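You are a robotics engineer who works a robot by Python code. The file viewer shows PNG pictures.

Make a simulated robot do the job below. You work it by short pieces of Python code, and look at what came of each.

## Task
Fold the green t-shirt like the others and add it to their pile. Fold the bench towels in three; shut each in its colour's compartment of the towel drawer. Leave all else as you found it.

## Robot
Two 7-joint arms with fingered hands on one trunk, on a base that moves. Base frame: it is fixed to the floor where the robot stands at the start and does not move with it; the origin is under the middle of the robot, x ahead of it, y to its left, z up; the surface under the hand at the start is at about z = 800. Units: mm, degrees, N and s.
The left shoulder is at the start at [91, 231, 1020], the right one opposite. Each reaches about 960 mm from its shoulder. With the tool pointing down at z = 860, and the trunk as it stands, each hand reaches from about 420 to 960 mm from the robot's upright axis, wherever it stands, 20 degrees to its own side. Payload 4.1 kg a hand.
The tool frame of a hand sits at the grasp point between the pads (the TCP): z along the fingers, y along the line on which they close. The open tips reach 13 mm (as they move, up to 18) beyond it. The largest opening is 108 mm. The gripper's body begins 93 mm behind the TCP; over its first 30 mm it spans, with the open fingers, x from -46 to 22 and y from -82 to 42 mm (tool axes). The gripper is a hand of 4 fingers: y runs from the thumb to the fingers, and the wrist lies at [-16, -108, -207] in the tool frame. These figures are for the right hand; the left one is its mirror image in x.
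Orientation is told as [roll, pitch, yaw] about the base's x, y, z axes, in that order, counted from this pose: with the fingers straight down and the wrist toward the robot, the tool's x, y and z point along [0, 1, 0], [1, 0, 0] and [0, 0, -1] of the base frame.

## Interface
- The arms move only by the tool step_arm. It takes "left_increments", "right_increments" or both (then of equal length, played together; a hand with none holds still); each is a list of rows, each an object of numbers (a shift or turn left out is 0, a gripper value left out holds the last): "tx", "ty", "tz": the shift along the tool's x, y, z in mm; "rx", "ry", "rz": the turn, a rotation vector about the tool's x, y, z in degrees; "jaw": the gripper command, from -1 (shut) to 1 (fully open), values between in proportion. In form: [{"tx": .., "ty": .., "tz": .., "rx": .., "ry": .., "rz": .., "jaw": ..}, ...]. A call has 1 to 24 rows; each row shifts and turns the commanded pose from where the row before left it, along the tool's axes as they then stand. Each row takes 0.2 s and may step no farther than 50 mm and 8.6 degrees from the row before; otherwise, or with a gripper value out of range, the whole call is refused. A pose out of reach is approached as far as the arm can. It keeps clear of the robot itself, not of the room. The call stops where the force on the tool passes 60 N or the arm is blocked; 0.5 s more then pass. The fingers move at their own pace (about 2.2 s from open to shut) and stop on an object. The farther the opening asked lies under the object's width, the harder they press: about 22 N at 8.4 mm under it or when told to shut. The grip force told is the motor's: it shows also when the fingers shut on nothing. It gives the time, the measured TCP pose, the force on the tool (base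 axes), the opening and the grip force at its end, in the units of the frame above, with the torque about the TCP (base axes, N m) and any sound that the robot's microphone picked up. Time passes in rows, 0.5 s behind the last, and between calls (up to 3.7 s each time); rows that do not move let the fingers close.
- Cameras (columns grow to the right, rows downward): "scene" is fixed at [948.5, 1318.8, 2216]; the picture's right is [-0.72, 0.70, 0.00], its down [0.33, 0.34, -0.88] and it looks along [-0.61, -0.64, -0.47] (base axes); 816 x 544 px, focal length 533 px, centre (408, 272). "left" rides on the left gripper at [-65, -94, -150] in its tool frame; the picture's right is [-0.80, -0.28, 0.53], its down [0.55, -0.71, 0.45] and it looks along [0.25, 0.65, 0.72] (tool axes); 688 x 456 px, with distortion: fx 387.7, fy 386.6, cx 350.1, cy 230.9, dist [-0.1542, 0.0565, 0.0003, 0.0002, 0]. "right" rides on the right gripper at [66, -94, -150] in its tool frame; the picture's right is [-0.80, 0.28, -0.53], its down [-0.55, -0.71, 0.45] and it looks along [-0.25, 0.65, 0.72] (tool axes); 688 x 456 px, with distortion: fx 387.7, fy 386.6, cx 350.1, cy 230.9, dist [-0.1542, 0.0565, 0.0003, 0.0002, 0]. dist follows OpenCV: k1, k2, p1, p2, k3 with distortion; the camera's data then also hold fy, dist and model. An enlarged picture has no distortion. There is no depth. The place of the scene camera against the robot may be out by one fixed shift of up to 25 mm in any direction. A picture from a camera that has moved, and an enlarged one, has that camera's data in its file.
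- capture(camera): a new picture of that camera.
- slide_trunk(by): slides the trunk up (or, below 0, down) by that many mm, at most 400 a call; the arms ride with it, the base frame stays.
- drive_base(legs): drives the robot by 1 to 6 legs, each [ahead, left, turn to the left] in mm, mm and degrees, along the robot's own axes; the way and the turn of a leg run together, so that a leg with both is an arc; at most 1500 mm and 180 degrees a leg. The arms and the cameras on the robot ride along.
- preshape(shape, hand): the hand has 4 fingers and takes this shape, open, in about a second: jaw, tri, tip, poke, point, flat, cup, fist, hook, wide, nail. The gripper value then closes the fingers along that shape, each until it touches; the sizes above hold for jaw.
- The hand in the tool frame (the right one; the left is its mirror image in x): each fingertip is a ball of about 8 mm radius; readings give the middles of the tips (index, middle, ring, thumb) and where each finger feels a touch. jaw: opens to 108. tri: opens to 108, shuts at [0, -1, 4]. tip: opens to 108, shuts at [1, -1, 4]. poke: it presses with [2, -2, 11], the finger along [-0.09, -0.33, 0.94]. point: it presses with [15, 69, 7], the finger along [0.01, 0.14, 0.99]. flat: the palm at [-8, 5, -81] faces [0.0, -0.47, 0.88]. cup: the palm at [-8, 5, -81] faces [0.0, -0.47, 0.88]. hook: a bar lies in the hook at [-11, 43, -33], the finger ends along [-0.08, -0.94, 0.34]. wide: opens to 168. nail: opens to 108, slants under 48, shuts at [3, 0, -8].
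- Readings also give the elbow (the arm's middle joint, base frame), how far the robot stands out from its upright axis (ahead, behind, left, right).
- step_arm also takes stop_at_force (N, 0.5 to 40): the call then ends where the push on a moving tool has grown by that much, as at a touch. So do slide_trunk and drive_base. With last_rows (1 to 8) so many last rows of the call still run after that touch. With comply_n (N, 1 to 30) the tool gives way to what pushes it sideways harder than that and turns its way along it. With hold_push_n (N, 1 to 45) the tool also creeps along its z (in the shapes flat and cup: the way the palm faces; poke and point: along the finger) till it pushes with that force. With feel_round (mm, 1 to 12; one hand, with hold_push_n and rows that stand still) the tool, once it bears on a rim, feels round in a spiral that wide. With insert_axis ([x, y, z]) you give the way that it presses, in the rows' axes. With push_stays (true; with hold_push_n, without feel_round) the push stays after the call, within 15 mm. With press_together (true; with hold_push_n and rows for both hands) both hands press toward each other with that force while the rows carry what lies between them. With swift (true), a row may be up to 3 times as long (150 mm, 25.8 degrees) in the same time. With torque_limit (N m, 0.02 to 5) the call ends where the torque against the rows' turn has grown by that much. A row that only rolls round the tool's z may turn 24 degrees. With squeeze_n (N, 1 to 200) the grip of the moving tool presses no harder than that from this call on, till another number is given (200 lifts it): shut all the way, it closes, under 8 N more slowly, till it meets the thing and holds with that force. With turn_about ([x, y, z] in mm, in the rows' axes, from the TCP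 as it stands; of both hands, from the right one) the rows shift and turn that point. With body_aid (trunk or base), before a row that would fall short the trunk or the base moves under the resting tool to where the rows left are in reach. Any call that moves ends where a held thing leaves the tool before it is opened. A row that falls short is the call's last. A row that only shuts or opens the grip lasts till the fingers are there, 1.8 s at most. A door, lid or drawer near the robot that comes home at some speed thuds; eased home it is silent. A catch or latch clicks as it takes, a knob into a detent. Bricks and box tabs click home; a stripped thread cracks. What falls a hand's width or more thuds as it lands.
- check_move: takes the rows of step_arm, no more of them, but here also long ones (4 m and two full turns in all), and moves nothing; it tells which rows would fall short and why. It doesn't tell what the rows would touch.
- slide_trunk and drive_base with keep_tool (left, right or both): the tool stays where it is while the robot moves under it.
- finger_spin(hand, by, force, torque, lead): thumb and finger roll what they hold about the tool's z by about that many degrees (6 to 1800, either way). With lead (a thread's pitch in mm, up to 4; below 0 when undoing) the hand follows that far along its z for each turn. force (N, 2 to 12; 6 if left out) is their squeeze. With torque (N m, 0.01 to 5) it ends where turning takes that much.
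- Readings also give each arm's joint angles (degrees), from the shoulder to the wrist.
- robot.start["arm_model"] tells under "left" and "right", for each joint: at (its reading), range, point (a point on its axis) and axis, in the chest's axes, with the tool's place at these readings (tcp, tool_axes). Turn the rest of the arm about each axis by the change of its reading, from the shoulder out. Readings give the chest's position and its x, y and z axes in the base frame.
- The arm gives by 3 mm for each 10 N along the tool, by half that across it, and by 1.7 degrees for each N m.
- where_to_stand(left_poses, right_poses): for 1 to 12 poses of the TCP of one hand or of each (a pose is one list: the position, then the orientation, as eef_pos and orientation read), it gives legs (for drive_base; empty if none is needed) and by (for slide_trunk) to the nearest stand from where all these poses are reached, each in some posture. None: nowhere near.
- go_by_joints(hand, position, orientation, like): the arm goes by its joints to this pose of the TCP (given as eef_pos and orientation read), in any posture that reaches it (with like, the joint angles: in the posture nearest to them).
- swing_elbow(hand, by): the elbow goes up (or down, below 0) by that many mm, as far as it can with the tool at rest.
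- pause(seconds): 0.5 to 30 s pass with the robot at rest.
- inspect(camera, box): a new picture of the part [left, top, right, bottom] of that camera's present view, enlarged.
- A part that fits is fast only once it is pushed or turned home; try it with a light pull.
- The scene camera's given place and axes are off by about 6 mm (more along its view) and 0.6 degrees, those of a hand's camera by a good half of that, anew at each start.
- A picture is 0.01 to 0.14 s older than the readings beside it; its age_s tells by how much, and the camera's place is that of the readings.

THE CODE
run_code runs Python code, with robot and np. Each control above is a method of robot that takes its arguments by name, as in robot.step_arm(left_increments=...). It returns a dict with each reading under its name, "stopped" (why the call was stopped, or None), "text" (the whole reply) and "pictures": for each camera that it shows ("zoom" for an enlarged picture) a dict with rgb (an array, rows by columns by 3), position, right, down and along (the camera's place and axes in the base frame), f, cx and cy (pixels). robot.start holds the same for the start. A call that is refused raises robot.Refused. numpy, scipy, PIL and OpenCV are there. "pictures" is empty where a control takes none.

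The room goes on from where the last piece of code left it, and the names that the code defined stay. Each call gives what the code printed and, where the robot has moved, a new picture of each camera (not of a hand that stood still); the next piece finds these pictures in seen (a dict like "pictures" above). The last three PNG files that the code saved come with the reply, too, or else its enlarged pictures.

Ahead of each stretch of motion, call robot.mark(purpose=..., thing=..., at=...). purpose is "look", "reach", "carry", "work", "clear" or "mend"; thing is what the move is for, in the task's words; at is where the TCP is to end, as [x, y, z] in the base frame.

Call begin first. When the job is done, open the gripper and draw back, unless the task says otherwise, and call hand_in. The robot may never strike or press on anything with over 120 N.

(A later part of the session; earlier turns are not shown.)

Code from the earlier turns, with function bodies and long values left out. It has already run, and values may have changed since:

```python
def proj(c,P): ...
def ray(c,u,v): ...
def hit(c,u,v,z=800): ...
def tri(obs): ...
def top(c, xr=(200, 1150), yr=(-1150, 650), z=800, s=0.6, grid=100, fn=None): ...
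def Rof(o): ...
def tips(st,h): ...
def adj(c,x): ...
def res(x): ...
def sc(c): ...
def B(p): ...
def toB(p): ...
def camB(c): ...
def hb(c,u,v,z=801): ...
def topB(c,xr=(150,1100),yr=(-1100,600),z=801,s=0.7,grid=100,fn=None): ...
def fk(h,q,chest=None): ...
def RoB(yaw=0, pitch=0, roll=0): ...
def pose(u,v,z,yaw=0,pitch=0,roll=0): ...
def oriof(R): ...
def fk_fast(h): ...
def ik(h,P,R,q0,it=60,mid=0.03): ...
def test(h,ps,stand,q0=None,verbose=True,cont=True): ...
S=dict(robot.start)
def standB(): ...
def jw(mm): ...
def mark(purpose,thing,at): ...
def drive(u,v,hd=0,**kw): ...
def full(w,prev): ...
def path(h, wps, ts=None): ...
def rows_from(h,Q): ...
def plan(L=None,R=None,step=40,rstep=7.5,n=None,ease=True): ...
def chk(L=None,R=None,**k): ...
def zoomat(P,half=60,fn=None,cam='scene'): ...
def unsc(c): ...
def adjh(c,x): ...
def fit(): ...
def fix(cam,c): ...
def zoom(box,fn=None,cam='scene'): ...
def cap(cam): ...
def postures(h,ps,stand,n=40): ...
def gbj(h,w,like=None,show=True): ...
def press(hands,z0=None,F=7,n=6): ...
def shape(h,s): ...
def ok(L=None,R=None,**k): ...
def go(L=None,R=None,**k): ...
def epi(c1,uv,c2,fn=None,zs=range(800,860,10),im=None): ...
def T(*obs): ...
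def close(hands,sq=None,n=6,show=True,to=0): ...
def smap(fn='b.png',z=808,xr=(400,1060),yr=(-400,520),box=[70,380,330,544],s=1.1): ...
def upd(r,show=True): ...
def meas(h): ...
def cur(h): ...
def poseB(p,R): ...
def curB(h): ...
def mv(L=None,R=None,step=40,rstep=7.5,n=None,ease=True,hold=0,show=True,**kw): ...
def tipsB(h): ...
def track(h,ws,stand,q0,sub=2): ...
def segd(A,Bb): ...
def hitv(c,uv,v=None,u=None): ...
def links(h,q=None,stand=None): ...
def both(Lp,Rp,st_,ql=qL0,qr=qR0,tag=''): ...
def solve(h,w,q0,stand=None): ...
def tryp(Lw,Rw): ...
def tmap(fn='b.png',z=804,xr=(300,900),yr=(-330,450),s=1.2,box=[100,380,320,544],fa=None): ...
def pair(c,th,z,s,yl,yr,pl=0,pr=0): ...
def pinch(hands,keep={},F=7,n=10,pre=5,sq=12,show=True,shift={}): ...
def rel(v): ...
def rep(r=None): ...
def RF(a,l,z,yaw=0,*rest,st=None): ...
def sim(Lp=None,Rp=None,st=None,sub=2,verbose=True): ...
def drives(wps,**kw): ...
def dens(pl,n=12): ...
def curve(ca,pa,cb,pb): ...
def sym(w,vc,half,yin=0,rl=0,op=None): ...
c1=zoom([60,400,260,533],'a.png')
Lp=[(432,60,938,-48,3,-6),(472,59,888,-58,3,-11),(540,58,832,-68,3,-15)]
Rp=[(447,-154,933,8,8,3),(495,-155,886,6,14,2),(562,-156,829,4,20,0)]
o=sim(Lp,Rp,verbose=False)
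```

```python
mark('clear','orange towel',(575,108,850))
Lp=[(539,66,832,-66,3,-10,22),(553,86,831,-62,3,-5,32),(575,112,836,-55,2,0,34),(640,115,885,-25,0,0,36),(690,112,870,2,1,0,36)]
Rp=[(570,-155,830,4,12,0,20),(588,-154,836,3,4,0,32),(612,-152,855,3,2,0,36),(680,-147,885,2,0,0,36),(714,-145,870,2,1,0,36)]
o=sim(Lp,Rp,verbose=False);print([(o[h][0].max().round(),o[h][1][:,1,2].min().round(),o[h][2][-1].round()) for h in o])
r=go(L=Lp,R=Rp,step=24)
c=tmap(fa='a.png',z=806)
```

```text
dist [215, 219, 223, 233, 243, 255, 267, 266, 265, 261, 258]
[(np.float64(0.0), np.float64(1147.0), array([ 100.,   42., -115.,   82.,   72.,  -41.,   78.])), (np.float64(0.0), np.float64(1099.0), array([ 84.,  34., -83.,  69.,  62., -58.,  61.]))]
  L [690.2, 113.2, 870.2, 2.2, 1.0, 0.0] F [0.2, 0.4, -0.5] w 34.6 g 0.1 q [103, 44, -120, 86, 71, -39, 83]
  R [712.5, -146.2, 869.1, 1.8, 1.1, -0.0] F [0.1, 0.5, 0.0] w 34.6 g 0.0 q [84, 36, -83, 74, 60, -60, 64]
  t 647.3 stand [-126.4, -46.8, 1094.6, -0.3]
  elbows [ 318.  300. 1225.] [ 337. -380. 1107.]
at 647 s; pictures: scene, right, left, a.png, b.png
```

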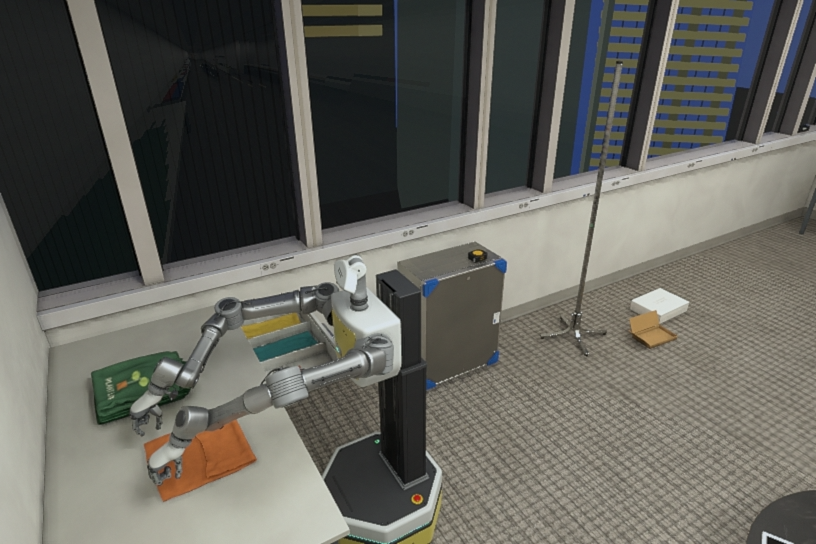

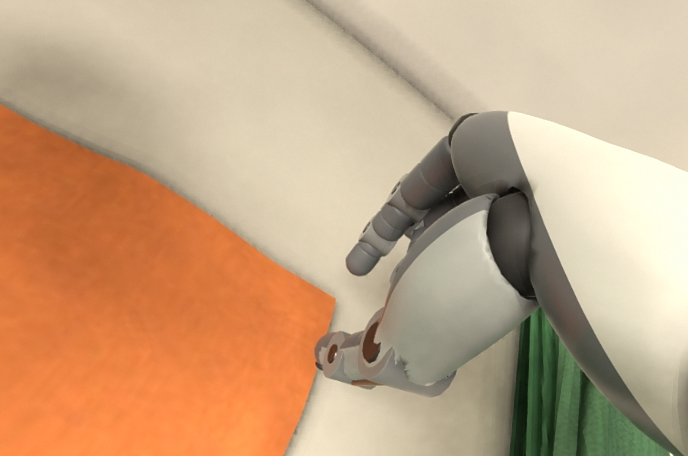

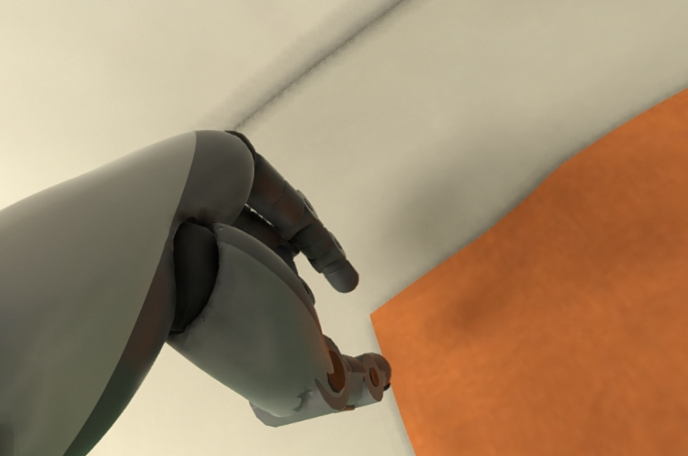

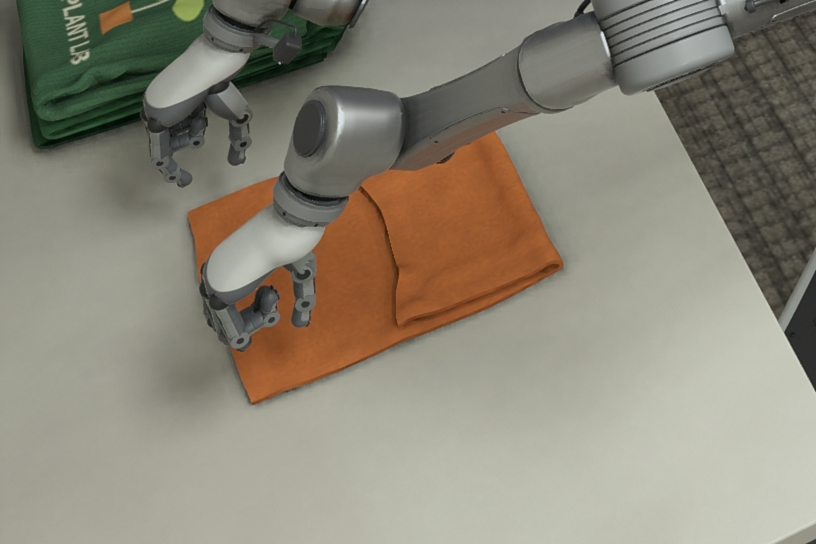

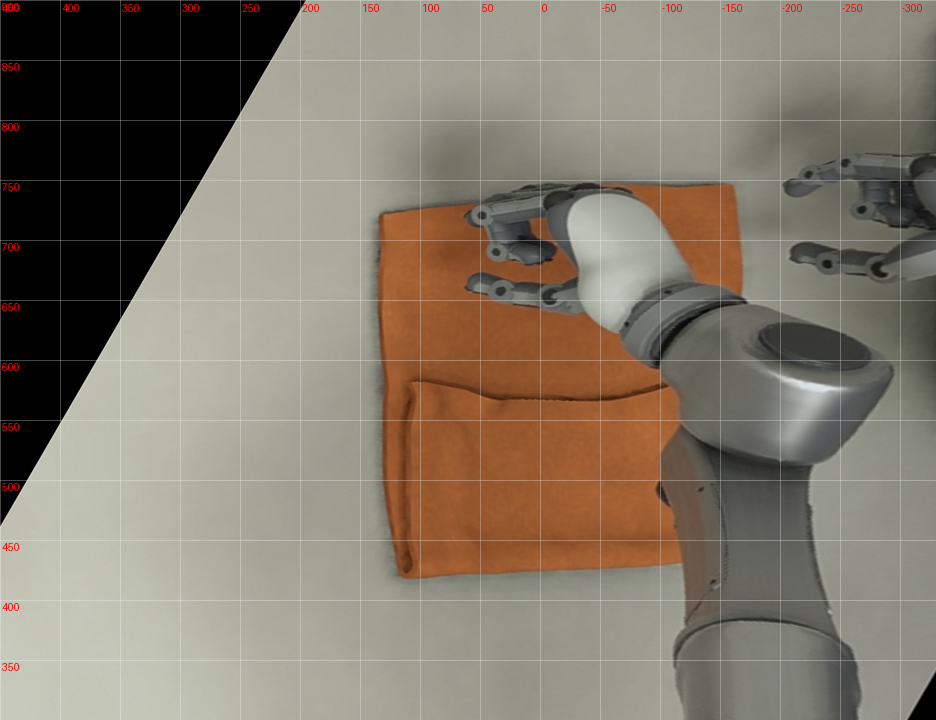

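```python
cl=cap('left');cr=cap('right');print(hb(cl,371,314,804),hb(cr,335,298,804))
mark('work','orange towel: fold the last third over',(471,103,840))
r=go(L=[(702,110,820,2,2,0,36)],R=[(726,-142,820,2,2,0,36)],step=20,show=False)
print(tipsB('left')[[0,3]],tipsB('right')[[0,3]])
r=pinch(['left','right'],keep={'left':-0.7,'right':-0.7},F=5,sq=14,pre=3,n=8)
if S['left_width']>1.5 and S['right_width']>1.5:
    Lp=[(672,110,866,2,-2,0),(595,108,904,2,-10,0),(518,105,882,2,-17,0),(470,103,840,2,-20,0)];Rp=[(696,-144,866,2,-2,0),(616,-148,906,3,-10,0),(535,-151,884,4,-17,0),(484,-154,840,5,-20,0)]
    o=sim(Lp,Rp,verbose=False);print([(o[h][0].max().round(),o[h][1][:,1,2].min().round(),o[h][2][-1].round()) for h in o])
    r=go(L=Lp,R=Rp,step=28)
    c=tmap(fa='a.png',z=812)
```

```text
[720.78136947 131.78337694 804.        ] [ 746.19290653 -160.11499993  804.        ]
[[728.5 111.6 815.9]
 [678.1 111.6 818.2]] [[ 749.9 -140.   813.9]
 [ 698.9 -144.1  816.5]]
  L [692.8, 111.1, 814.8, 2.2, 1.8, -0.1] F [1.2, -0.7, 5.9] w 13.0 g 14.3 q [98, 40, -120, 81, 67, -36, 85]
  R [715.5, -143.4, 811.8, 1.9, 1.8, 0.2] F [0.2, -0.1, 6.4] w 12.2 g 14.3 q [81, 32, -85, 69, 59, -56, 64]
  t 651.4 stand [-126.4, -46.8, 1092.9, -0.3]
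  elbows [ 331.  291. 1186.] [ 339. -369. 1079.]
dist [256, 255, 255, 256, 257, 257, 257, 257, 257]
[(np.float64(0.0), np.float64(1168.0), array([  90.,   57., -120.,  133.,    9.,  -77.,  128.])), (np.float64(0.0), np.float64(1047.0), array([ 67.,  54., -89., 129.,   8., -78., 102.]))]
  L [470.5, 104.7, 837.9, 2.1, -19.9, 0.0] F [0.8, 0.5, -0.3] w 9.6 g 14.0 q [92, 57, -122, 134, 8, -78, 130]
  R [485.2, -152.3, 840.5, 4.8, -19.8, 0.0] F [-1.0, -0.4, -0.2] w 9.7 g 13.9 q [67, 54, -90, 130, 8, -80, 102]
  t 654.5 stand [-126.4, -46.8, 1095.4, -0.3]
  elbows [ 279.  404. 1178.] [ 270. -515. 1044.]
at 655 s; pictures: scene, right, left, a.png, b.png
```

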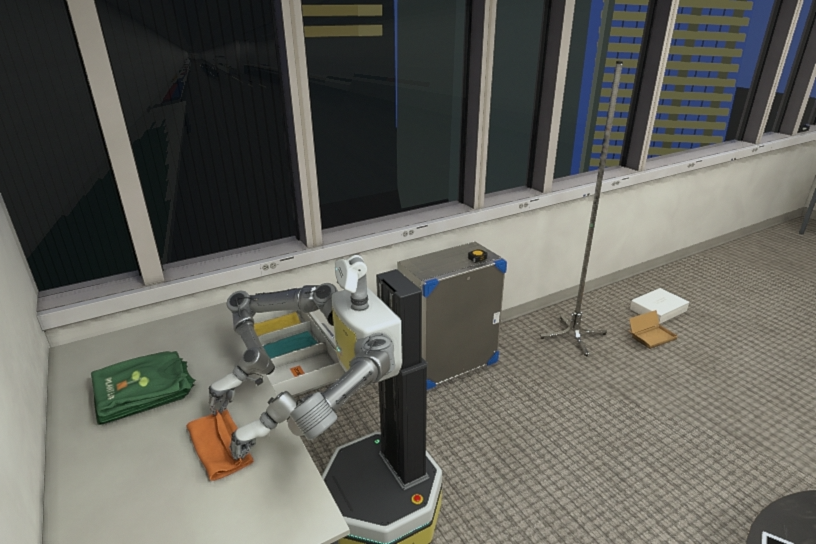

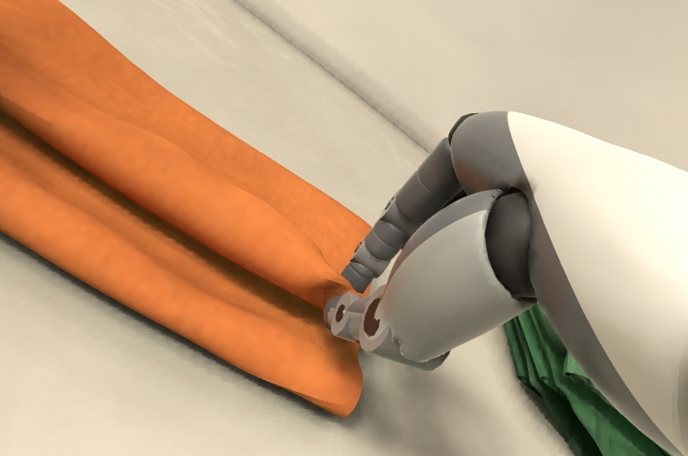

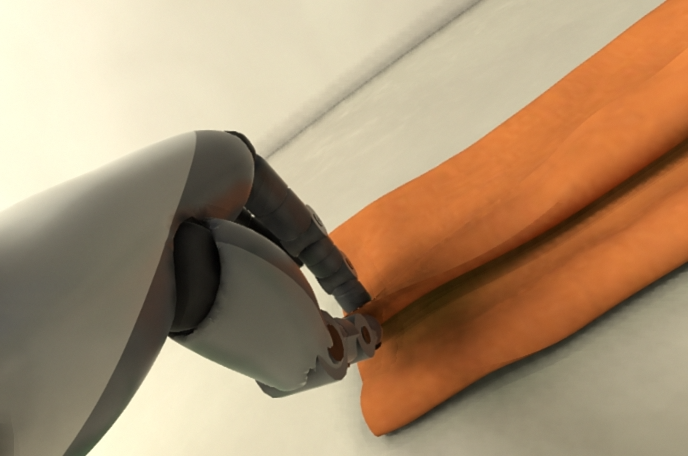

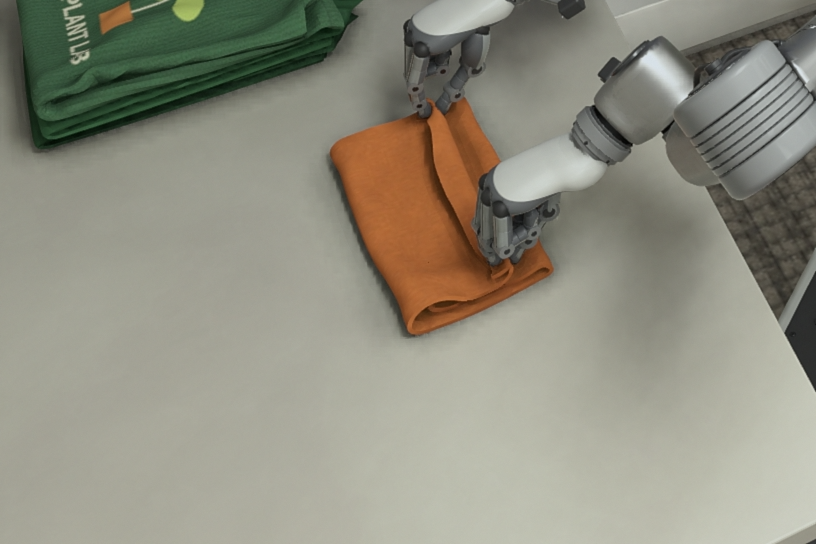

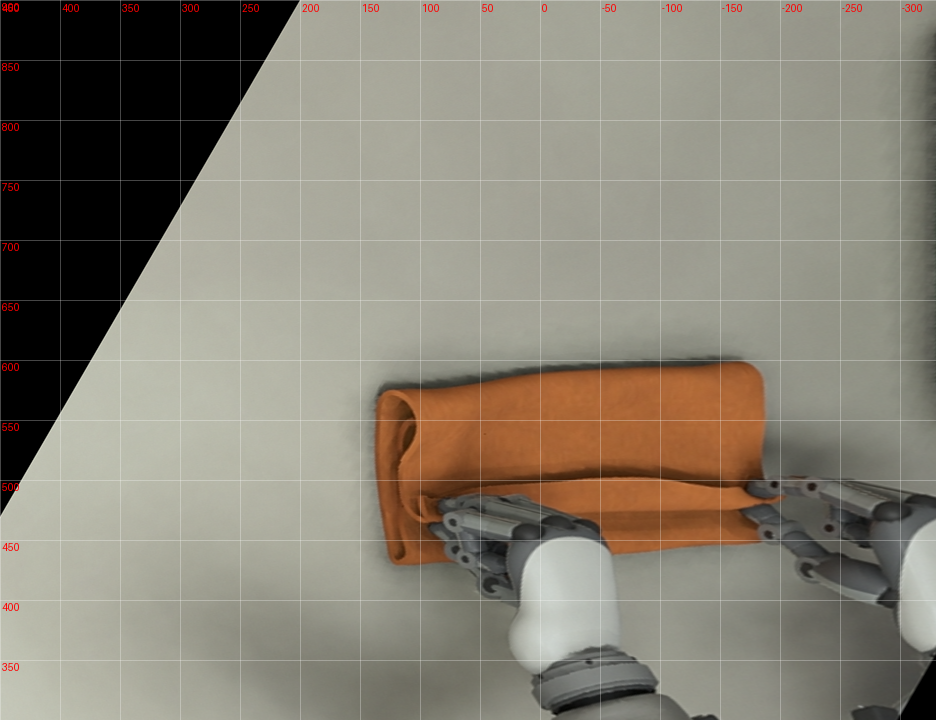

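```python
mark('clear','orange towel: let the edge unroll',(425,102,840))
Lp=[(465,103,837,2,-10,0,22),(443,102,837,0,0,0,30),(419,101,841,-8,3,0,32),(445,104,890,-35,0,0,35),(502,112,875,-86,-8,0,35)]
Rp=[(479,-154,837,7,-10,0,22),(458,-155,837,12,0,0,30),(435,-157,841,20,3,0,32),(465,-160,890,48,0,0,35),(524,-160,875,94,-8,0,35)]
o=sim(Lp,Rp,verbose=False);print([(o[h][0].max().round(),o[h][1][:,1,2].min().round(),o[h][2][:,3].max().round()) for h in o])
if min(o[h][1][:,1,2].min() for h in o)>930:
    r=go(L=Lp[:3],R=Rp[:3],step=18,show=False)
    mark('reach','orange towel: both ends of the packet',(502,108,825))
    r=go(L=Lp[3:],R=Rp[3:],step=35)
    c=tmap(fa='a.png',z=815)
```

```text
dist [257, 257, 257, 257, 257, 258, 258, 262, 265, 269, 273]
[(np.float64(0.0), np.float64(1175.0), np.float64(136.0)), (np.float64(0.0), np.float64(1048.0), np.float64(131.0))]
  L [502.8, 110.3, 871.7, -86.0, -7.8, -0.3] F [-0.6, -0.2, 0.3] w 34.5 g 0.0 q [111, 56, -144, 97, 21, 37, 60]
  R [524.7, -157.6, 872.6, 93.9, -8.0, 0.0] F [0.3, 0.4, -0.2] w 32.8 g 0.1 q [78, 55, -72, 93, 125, -55, -52]
  t 661.2 stand [-126.4, -46.8, 1094.0, -0.3]
  elbows [ 267.  374. 1272.] [ 280. -504. 1117.]
at 661 s; pictures: scene, right, left, a.png, b.png
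```

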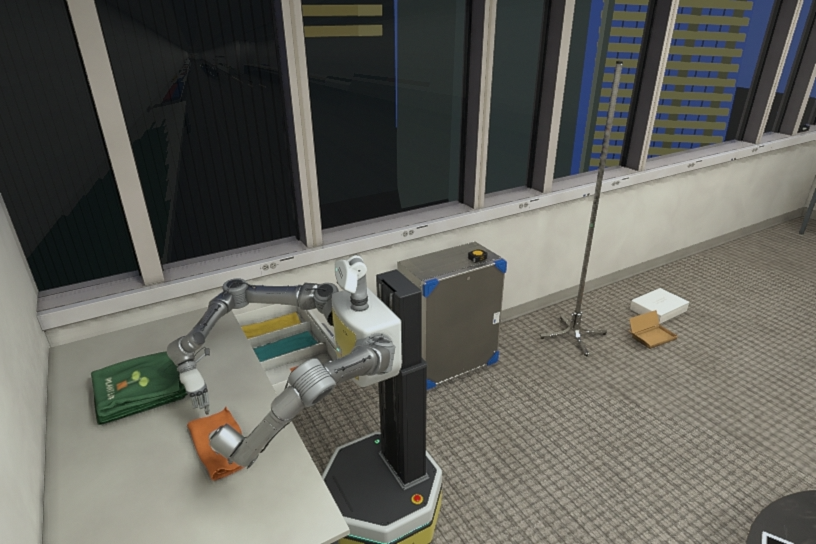

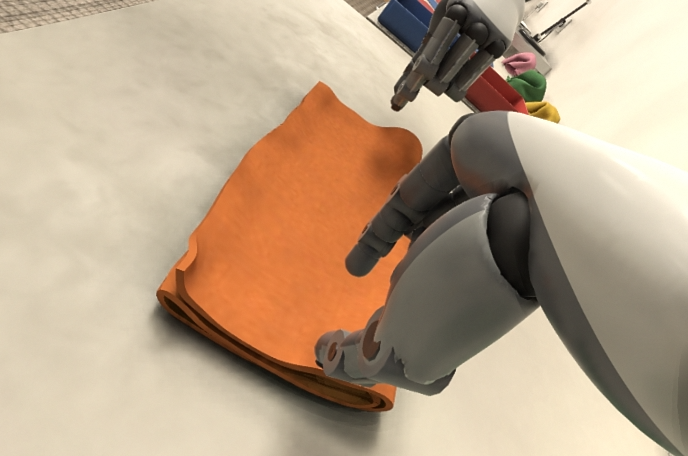

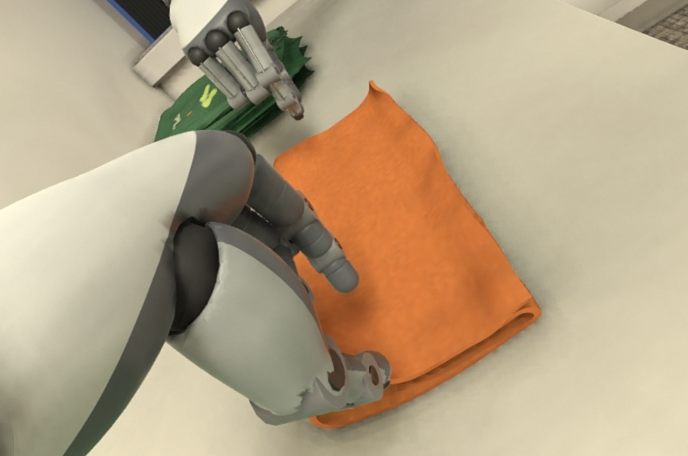

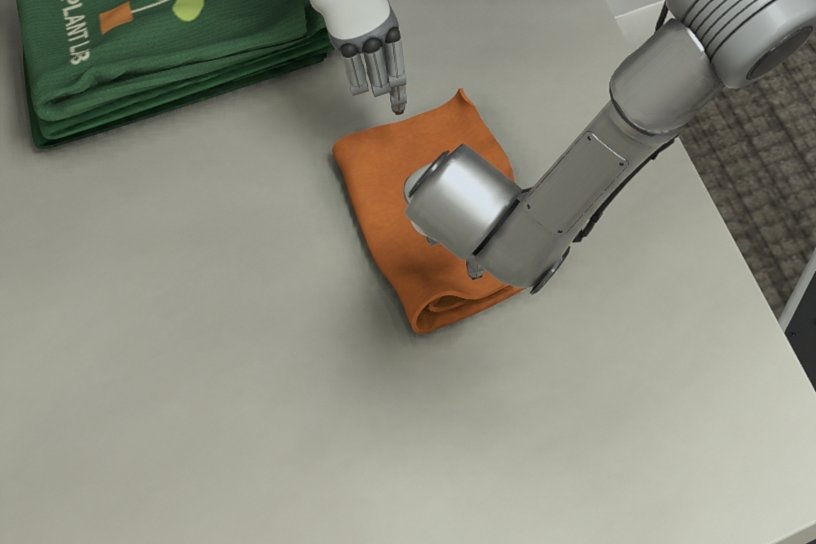

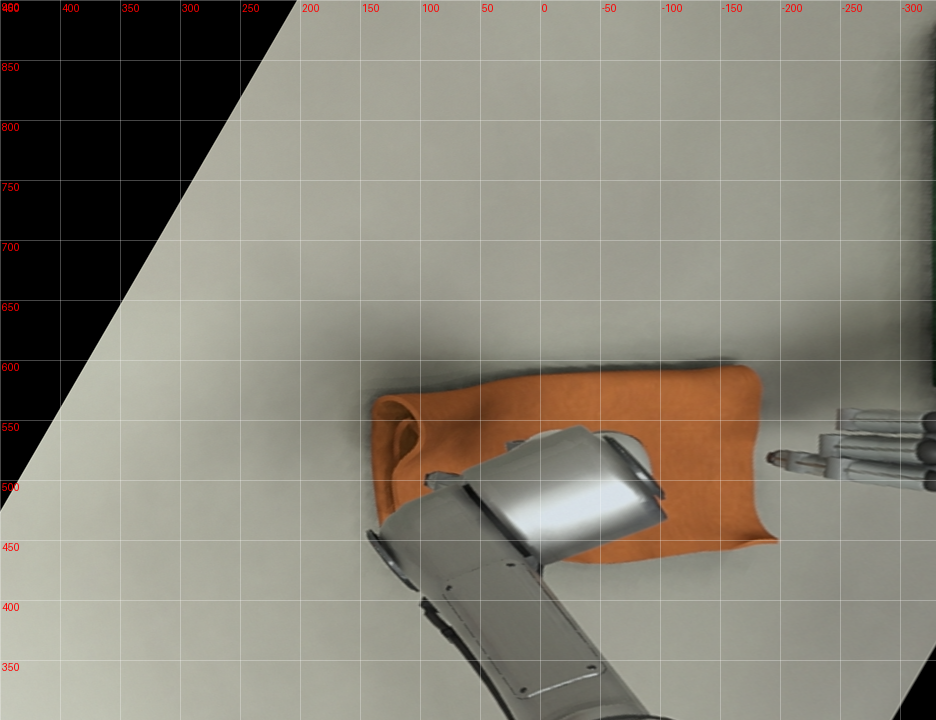

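```python
cl=cap('left');cr=cap('right')
print('L lower',[hb(cl,*p,802).round().tolist() for p in[(400,404),(450,377),(500,345)]],'top',[hb(cl,*p,816).round().tolist() for p in[(400,380),(450,355)]])
print('R lower',[hb(cr,*p,802).round().tolist() for p in[(230,353),(290,384),(350,407)]],'top',[hb(cr,*p,816).round().tolist() for p in[(240,338),(290,362)]])
print(T((cl,(540,312)),(cr,(318,84)))[0],hb(cl,318,425,805).round(),hb(cr,158,295,810).round(),hb(cr,392,405,808).round())
st=standB()
Lp=[(502,105,818,-86,-10,0),(505,50,1005,-101,0,0),(503,48,780,-101,10,0),(507,68,709,-101,20,0)]
o=sim(Lp,None)
```

```text
L lower [[523.0, 131.0, 802.0], [489.0, 128.0, 802.0], [457.0, 123.0, 802.0]] top [[513.0, 124.0, 816.0], [481.0, 123.0, 816.0]]
R lower [[497.0, -180.0, 802.0], [537.0, -178.0, 802.0], [578.0, -171.0, 802.0]] top [[496.0, -177.0, 816.0], [527.0, -173.0, 816.0]]
[430.3 121.7 812.6] [580. 125. 805.] [ 448. -179.  810.] [ 604. -158.  808.]
left err [0.0, 0.0, 0.0, 0.0, 0.0, 0.0, 0.0, 0.0, 0.0] elbow z [1266.0, 1242.0, 1216.0, 1290.0, 1337.0, 1290.0, 1226.0, 1203.0, 1178.0] 
 [[ 110.   56. -143.   95.   21.   38.   61.]
 [ 100.   55. -138.   93.   22.   35.   56.]
 [ 123.   46. -143.   83.   10.   57.   75.]
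 [ 106.   36. -144.   83.    6.   37.   71.]
 [ 100.   31. -144.   76.   -8.   33.   82.]]
at 661 s; pictures: none, as the robot has not moved
```

```python
r=go(L=[(503,106,825,-86,-10,0,42)],R=[(522,-156,825,94,-10,0,42)],step=20,show=False)
print(tipsB('left')[[0,3]],tipsB('right')[[0,3]])
r=pinch(['left','right'],keep={'left':0.7,'right':0.7},F=7,sq=18,pre=4,n=9)
mark('carry','orange towel',(505,45,1020))
if S['left_width']>3 and S['right_width']>3:
    Lp=[(503,76,865,-87,-5,0),(503,56,930,-93,0,0),(503,44,1020,-101,0,0)];Rp=[(520,-128,865,93,-5,0),(495,-126,930,87,0,0),(468,-135,1020,79,0,0)]
    r=go(L=Lp,R=Rp,step=25)
    c=zoom([140,340,320,500],'a.png')
```

```text
[[504.4  75.2 821.8]
 [502.4 132.1 812.5]] [[ 517.2 -122.4  822.7]
 [ 524.2 -181.2  814.5]]
  L [503.0, 91.1, 817.8, -86.2, -9.8, -0.2] F [-1.0, 1.4, 7.5] w 13.0 g 18.3 q [97, 57, -131, 93, 12, 33, 64]
  R [520.6, -139.7, 816.6, 94.0, -9.8, 0.1] F [-1.1, -2.7, 7.1] w 16.6 g 18.0 q [73, 52, -72, 92, 123, -51, -55]
  t 666.0 stand [-126.4, -46.8, 1093.2, -0.3]
  elbows [ 279.  391. 1202.] [ 287. -492. 1077.]
  L [503.9, 42.6, 1016.1, -100.7, -0.2, 0.0] F [-0.7, 0.2, 0.9] w 10.3 g 17.7 q [116, 53, -125, 82, -10, 58, 91]
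  R [467.7, -135.4, 1016.2, 78.8, -0.2, 0.1] F [0.3, 0.9, -0.4] w 12.7 g 18.3 q [97, 64, -77, 113, 116, -52, -13]
  t 668.7 stand [-126.4, -46.8, 1094.2, -0.3]
  elbows [ 268.  339. 1306.] [ 247. -520. 1233.]
at 669 s; pictures: scene, right, left, a.png
```

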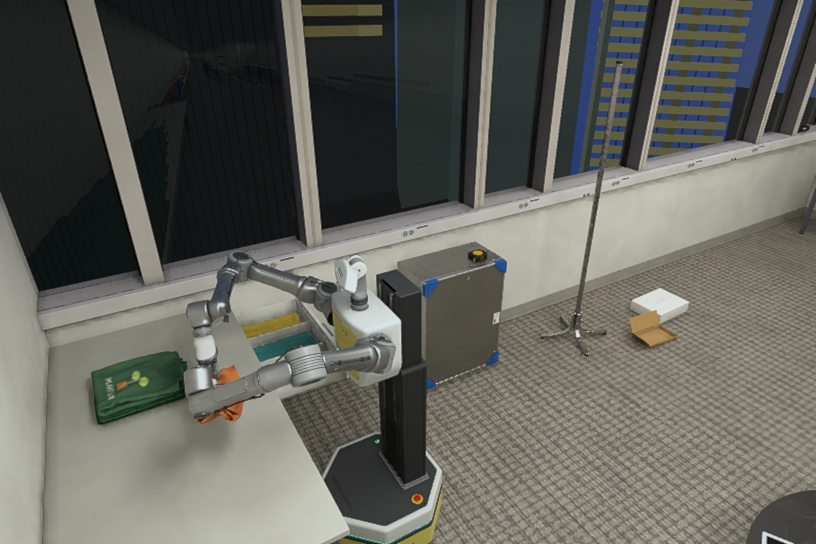

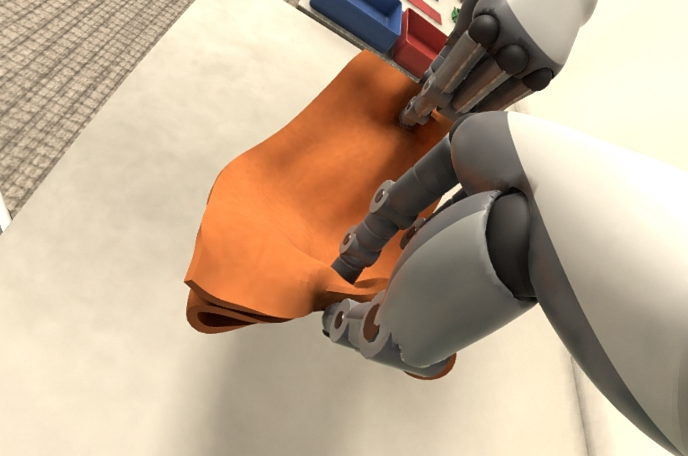

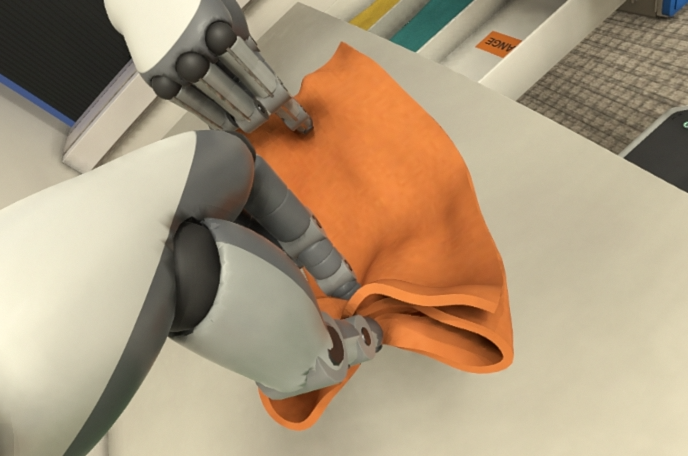

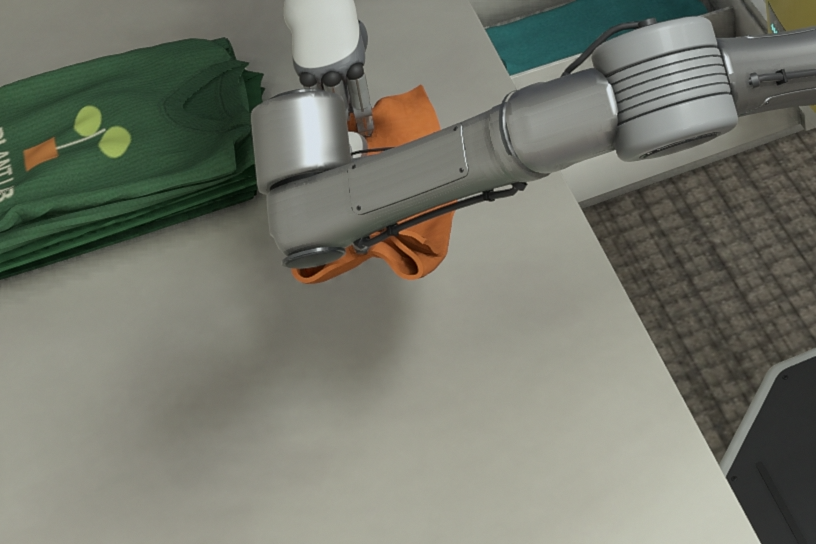

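```python
print(standB())
print(S.keys())
c=cap('scene')
from PIL import Image
Image.fromarray(c['rgb']).save('a.png')
zoom([200,220,440,420],'b.png','scene')
```

```text
[-1.26448565e+02 -4.68483766e+01  1.09420000e+03 -3.00000000e-01]
dict_keys(['stopped', 'text', 'time', 'left_eef_pos', 'left_orientation', 'left_contact_force', 'left_moment', 'left_width', 'left_finger_force', 'left_shape', 'left_fingertips', 'left_joint angles', 'left_elbow', 'right_eef_pos', 'right_orientation', 'right_contact_force', 'right_moment', 'right_width', 'right_finger_force', 'right_shape', 'right_fingertips', 'right_joint angles', 'right_elbow', 'trunk travel left (down, up)', 'robot x, y, heading', 'stands out', 'chest position', 'chest axes', 'pictures', 'arm_model', 'left_mean force', 'right_mean force', "left joints allow a turn about the tool's z of", "right joints allow a turn about the tool's z of", 'stopped in row 7 (right hand)', 'right_touch', 'right hand out of reach, approached as far as the arm can', 'stopped in row 8 (right hand)', 'left hand out of reach, approached as far as the arm can', 'right_still pressing with', 'stopped in row 3 (left hand)', 'the right forearm leant on something, up to 23 N', 'stops so far', 'stopped in row 9 (right hand)', 'the right forearm leant on something, up to 5 N', 'cut short', 'stopped in row 20 (left hand)', 'left_touch', 'stopped in row 4 (left hand)'])
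at 669 s; pictures: a.png, b.png
```

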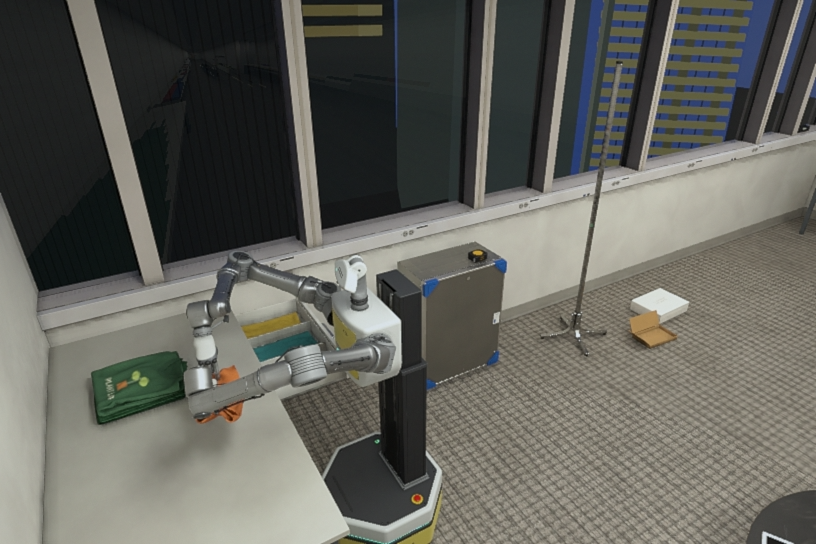

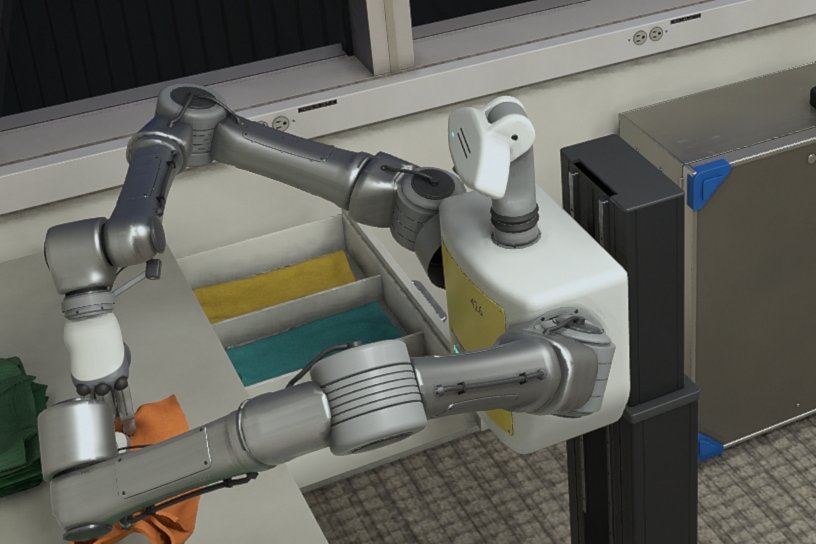

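```python
st0=standB()
def rel(p,st):
    a=np.radians(st[3]); d=np.array(p[:2])-st[:2]
    return np.array([d[0]*np.cos(a)+d[1]*np.sin(a), -d[0]*np.sin(a)+d[1]*np.cos(a)])
def unrel(r,st):
    a=np.radians(st[3])
    return np.array([st[0]+r[0]*np.cos(a)-r[1]*np.sin(a), st[1]+r[0]*np.sin(a)+r[1]*np.cos(a)])
rl=rel((504,43),st0); rr=rel((468,-135),st0)
print(rl,rr)
st1=np.array([-30,188,1094,-79.])
for t in np.linspace(0,1,7):
    st=st0+(st1-st0)*t
    print(round(t,2),unrel(rl,st).round(),unrel(rr,st).round())
print(S['left_width'],S['right_width'],S['left_contact_force'],S['right_contact_force'])
Lp=[(182,-414,920,-180,3,0),(182,-414,830,-180,7,0),(184,-414,775,-180,10,0),(190,-414,748,-180,14,0),(199,-414,724,-180,18,0),(204,-414,709,-180,20,0)]
Rp=[(1,-414,920,0,3,0),(1,-414,830,0,7,0),(-2,-414,775,0,10,0),(-8,-414,748,0,14,0),(-17,-414,724,0,18,0),(-22,-414,709,0,20,0)]
sim(Lp,Rp,st=st1)
```

```text
[629.96948021  93.14815083] [594.90197525 -85.03790389]
0.0 [504.  43.] [ 468. -135.]
0.17 [524. -63.] [ 449. -228.]
0.33 [ 511. -167.] [ 400. -310.]
0.5 [ 466. -260.] [ 326. -375.]
0.67 [ 393. -335.] [ 230. -415.]
0.83 [ 296. -388.] [ 119. -429.]
1.0 [ 182. -413.] [   0. -412.]
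10.3 12.7 [-0.6, 0.4, 0.9] [0.5, 0.8, -0.4]
left err [45.0, 0.0, 0.0, 0.0, 0.0, 0.0, 0.0, 0.0, 0.0, 0.0, 0.0, 0.0, 0.0] elbow z [1136.0, 1245.0, 1217.0, 1197.0, 1176.0, 1162.0, 1148.0, 1144.0, 1140.0, 1136.0, 1132.0, 1129.0, 1125.0] 
 [[ 113.  144. -100.  120.  -67.   80.  156.]
 [ 100.   51. -111.   77.  -27.   56.   97.]
 [  94.   46. -113.   76.  -31.   50.   97.]
 [  91.   43. -115.   74.  -34.   46.   97.]
 [  90.   40. -118.   72.  -37.   45.   99.]
 [  90.   38. -120.   70.  -39.   44.  101.]
 [  89.   36. -121.   69.  -41.   44.  102.]]
right err [35.0, 0.0, 0.0, 0.0, 0.0, 0.0, 0.0, 0.0, 0.0, 0.0, 0.0, 0.0, 0.0] elbow z [1198.0, 1193.0, 1202.0, 1183.0, 1163.0, 1150.0, 1135.0, 1130.0, 1124.0, 1119.0, 1113.0, 1109.0, 1105.0] 
 [[ 118.  -20.  -51.   30.  122.  -88.  -78.]
 [  92.   60.  -86.  112.  107.  -45.  -13.]
 [  87.   55.  -92.  111.   97.  -41.  -10.]
 [  84.   51.  -96.  108.   91.  -39.   -8.]
 [  83.   48.  -98.  106.   89.  -41.   -6.]
 [  83.   46. -100.  104.   87.  -43.   -5.]
 [  82.   45. -101.  103.   85.  -44.   -5.]]
dist [155, 140, 181, 181, 181, 184, 186, 192, 198, 207, 216, 221, 226]
at 669 s; pictures: none, as the robot has not moved
```

```python
mark('carry','orange towel to the orange compartment',(182,-414,1016))
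drives([(-30,188,-79)])
print(standB())
print(tipsB('left')[[0,3]],tipsB('right')[[0,3]])
zoom([225,295,375,425],'b.png','scene')
```

```text
| cut short: leg 1
  L [185.1, -413.2, 1016.4, -179.2, -0.2, 0.0] F [0.7, 0.9, -0.1] w 5.6 g 18.2 q [116, 53, -125, 82, -10, 58, 90]
  R [4.2, -413.8, 1016.3, 0.5, -0.1, 0.2] F [0.6, -0.2, -0.4] w 12.1 g 18.0 q [97, 64, -77, 112, 116, -52, -13]
  t 673.8 stand [-30.1, 183.1, 1094.6, -78.8]
  elbows [ 430. -125. 1303.] [-416. -274. 1234.]
[ -30.07558393  183.13792412 1094.6         -78.8       ]
[[ 175.9 -411.8 1012.9]
 [ 193.3 -411.7 1014.7]] [[  14.6 -405.6 1012.7]
 [  -6.8 -413.1 1014.8]]
at 674 s; pictures: scene, right, left, b.png
```

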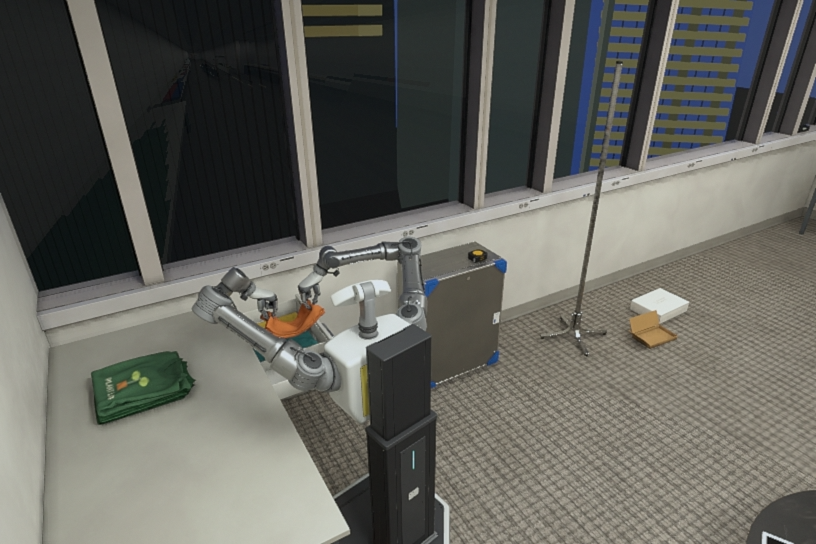

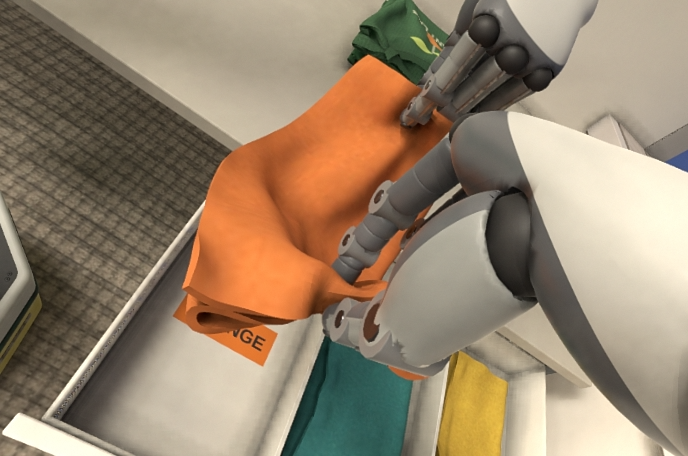

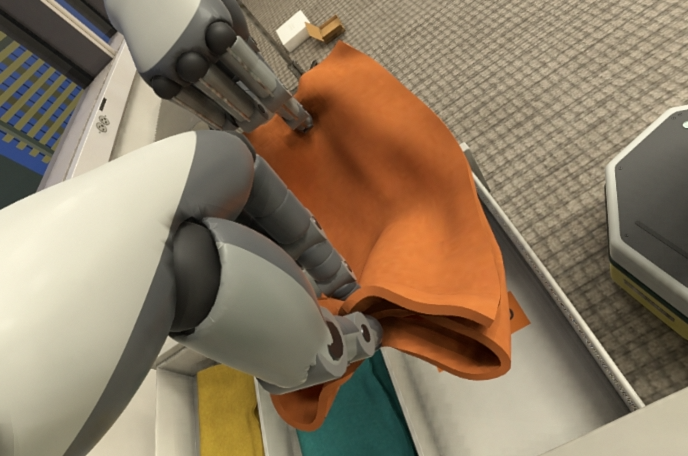

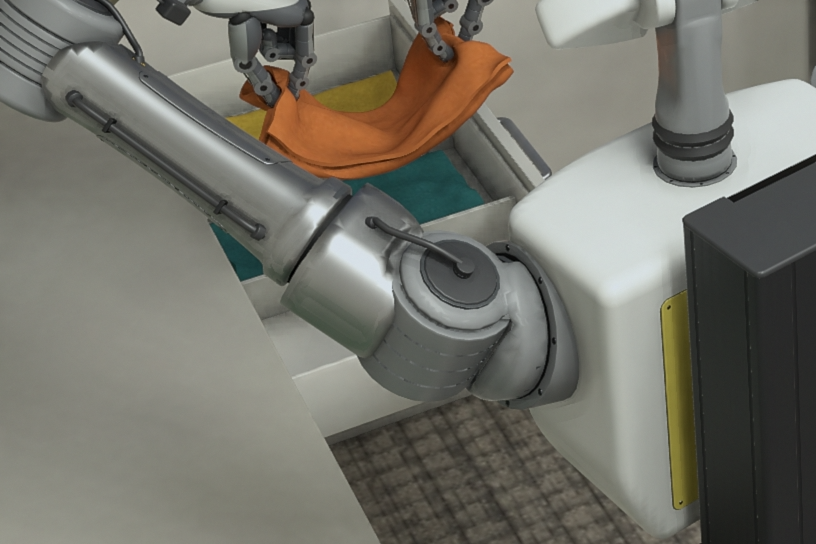

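```python
print(S['text'][:1800])
zoom([250,230,530,440],'a.png','left')
zoom([160,200,440,400],'b.png','right')
```

```text
time: 673.8
left_eef_pos: [80.4, -445.6, 1016.4]
left_orientation: [0.0, -0.2, 166.9]
left_contact_force: [0.9, 0.7, -0.1]
left_moment: [-0.02, -0.01, 0.05]
left_width: 5.6
left_finger_force: 18.2
left_shape: tip
left_fingertips: [[-1.6, 9.2, 3.5], [9.4, -3.1, -63.9], [27.1, -5.0, -70.6], [-1.4, -8.2, 1.7]]
left_joint angles: [115.7, 53.3, -124.9, 81.9, -9.6, 58.2, 90.5]
left_elbow: [387.9, -224.6, 1303.4]
right_eef_pos: [-95.3, -402.7, 1016.3]
right_orientation: [0.2, -0.1, -13.4]
right_contact_force: [0.5, -0.3, -0.4]
right_moment: [0.0, 0.01, 0.09]
right_width: 12.1
right_finger_force: 18.0
right_shape: tip
right_fingertips: [[8.1, 10.4, 3.6], [-8.9, -2.9, -63.7], [-27.6, -4.2, -70.9], [0.8, -11.0, 1.5]]
right_joint angles: [96.6, 63.9, -76.8, 112.5, 115.8, -52.3, -13.4]
right_elbow: [-469.2, -166.3, 1234.3]
trunk travel left (down, up): [-601.0, 339.0]
robot x, y, heading: [14.8, 185.0, -92.7]
stands out: [723.0, 289.0, 472.0, 538.0]
chest position: [14.9, 179.2, 1094.6]
chest axes: [[-0.0471, -0.9989, -0.0048], [0.9989, -0.0471, 0.0001], [-0.0004, -0.0048, 1.0]]
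stops so far: 1
cut short: leg 1
at 674 s; pictures: a.png, b.png
```

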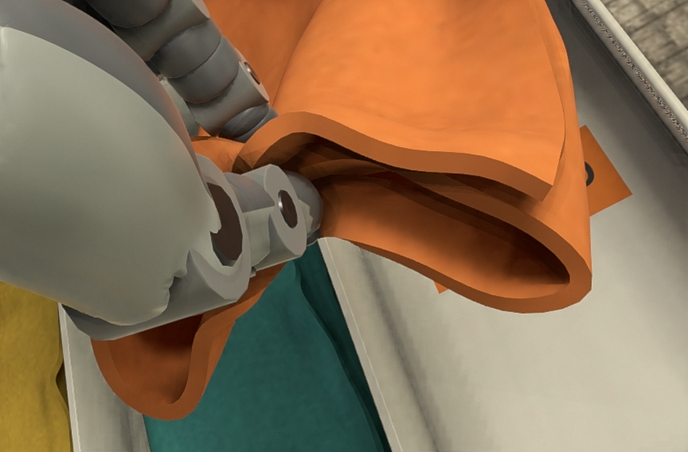

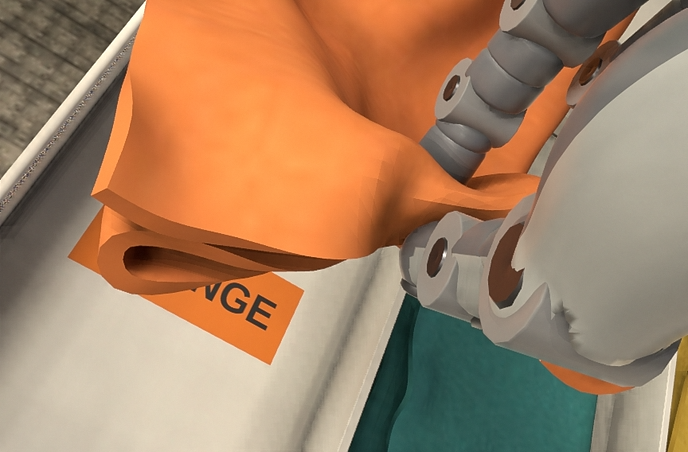

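```python
mark('carry','orange towel into the orange compartment',(184,-414,775))
go(L=[(183,-414,920,-180,3,0),(183,-414,830,-180,7,0),(185,-414,775,-180,10,0)],
   R=[(2,-414,920,0,3,0),(2,-414,830,0,7,0),(-1,-414,775,0,10,0)],step=25)
zoom([225,295,375,425],'b.png','scene')
```

```text
L [185.6, -413.8, 773.6, -179.9, 10.0, 0.0] F [0.9, -0.1, 0.1] w 6.1 g 17.8 q [99, 41, -129, 80, -18, 39, 87]
  R [-2.9, -414.2, 775.3, -0.5, 9.6, 0.1] F [1.1, 0.4, -1.4] w 7.3 g 17.8 q [82, 53, -94, 111, 87, -41, -4]
  t 676.9 stand [-30.1, 183.1, 1094.7, -78.8]
  elbows [ 405. -189. 1192.] [-375. -314. 1126.]
at 677 s; pictures: scene, right, left, b.png
```

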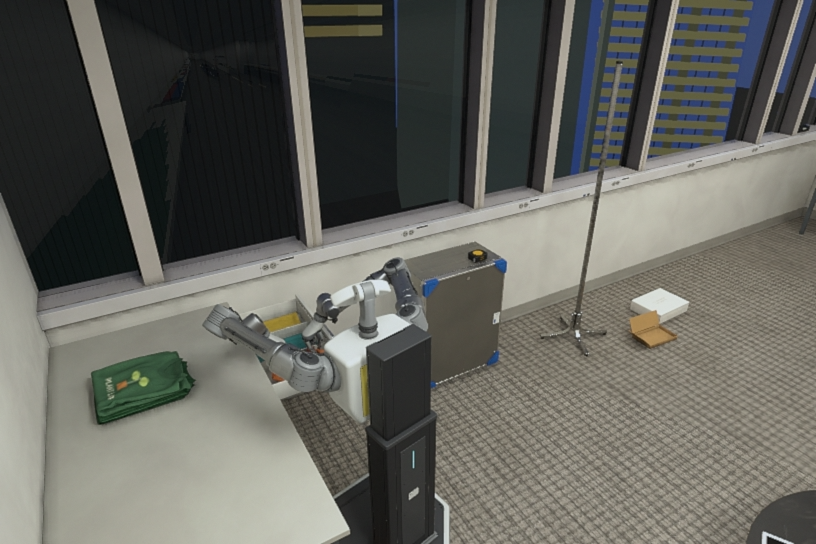

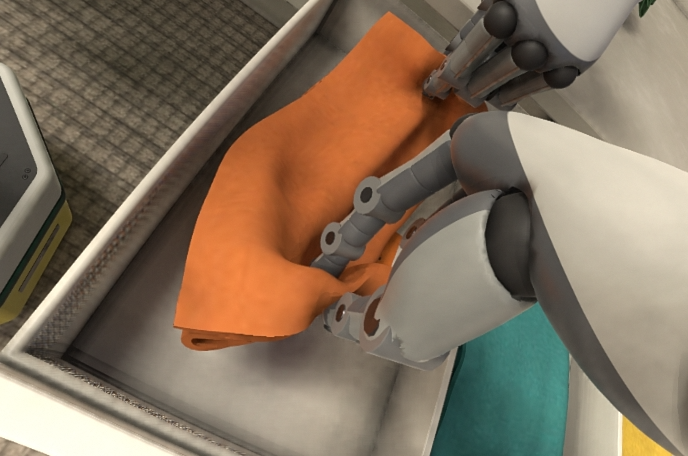

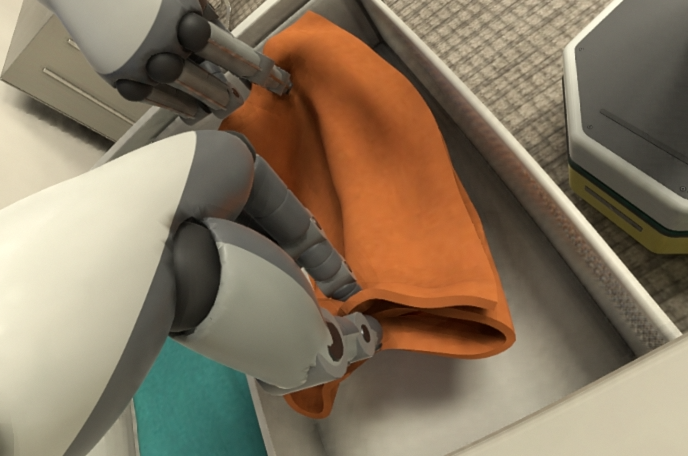

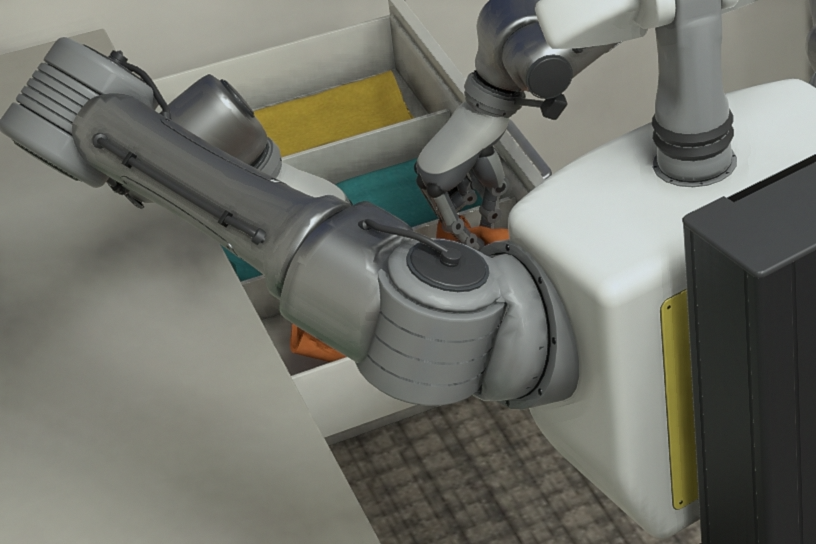

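```python
cl=cap('left'); cr=cap('right')
for z in (720,740,760):
    print(z, hb(cl,512,343,z), hb(cl,310,417,z), hb(cr,176,325,z))
mark('carry','orange towel laid in the orange compartment',(204,-414,709))
go(L=[(191,-414,748,-180,14,0),(199,-414,724,-180,18,0),(204,-414,709,-180,20,0)],
   R=[(-8,-414,748,0,14,0),(-17,-414,724,0,18,0),(-22,-414,709,0,20,0)],step=10,stop_at_force=10)
zoom([225,295,375,425],'b.png','scene')
```

```text
720 [ 226.08131005 -361.60067752  720.        ] [ 209.47355468 -491.63037645  720.        ] [ -43.42446422 -352.4733431   720.        ]
740 [ 228.36156867 -360.31035127  740.        ] [ 213.28011466 -478.38994006  740.        ] [ -45.98737981 -352.23802918  740.        ]
760 [ 230.64182729 -359.02002502  760.        ] [ 217.08667463 -465.14950366  760.        ] [ -48.5502954  -352.00271526  760.        ]
  L [203.2, -413.5, 708.5, -179.8, 20.0, 0.2] F [-0.4, 0.5, -1.0] w 5.1 g 18.4 q [94, 36, -130, 74, -32, 37, 98]
  R [-22.4, -415.1, 708.0, 0.0, 19.7, -0.3] F [0.8, -0.3, 0.0] w 5.4 g 18.3 q [81, 47, -100, 106, 82, -44, -1]
  t 681.0 stand [-30.1, 183.1, 1096.1, -78.8]
  elbows [ 378. -205. 1153.] [-342. -322. 1102.]
at 681 s; pictures: scene, right, left, b.png
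```

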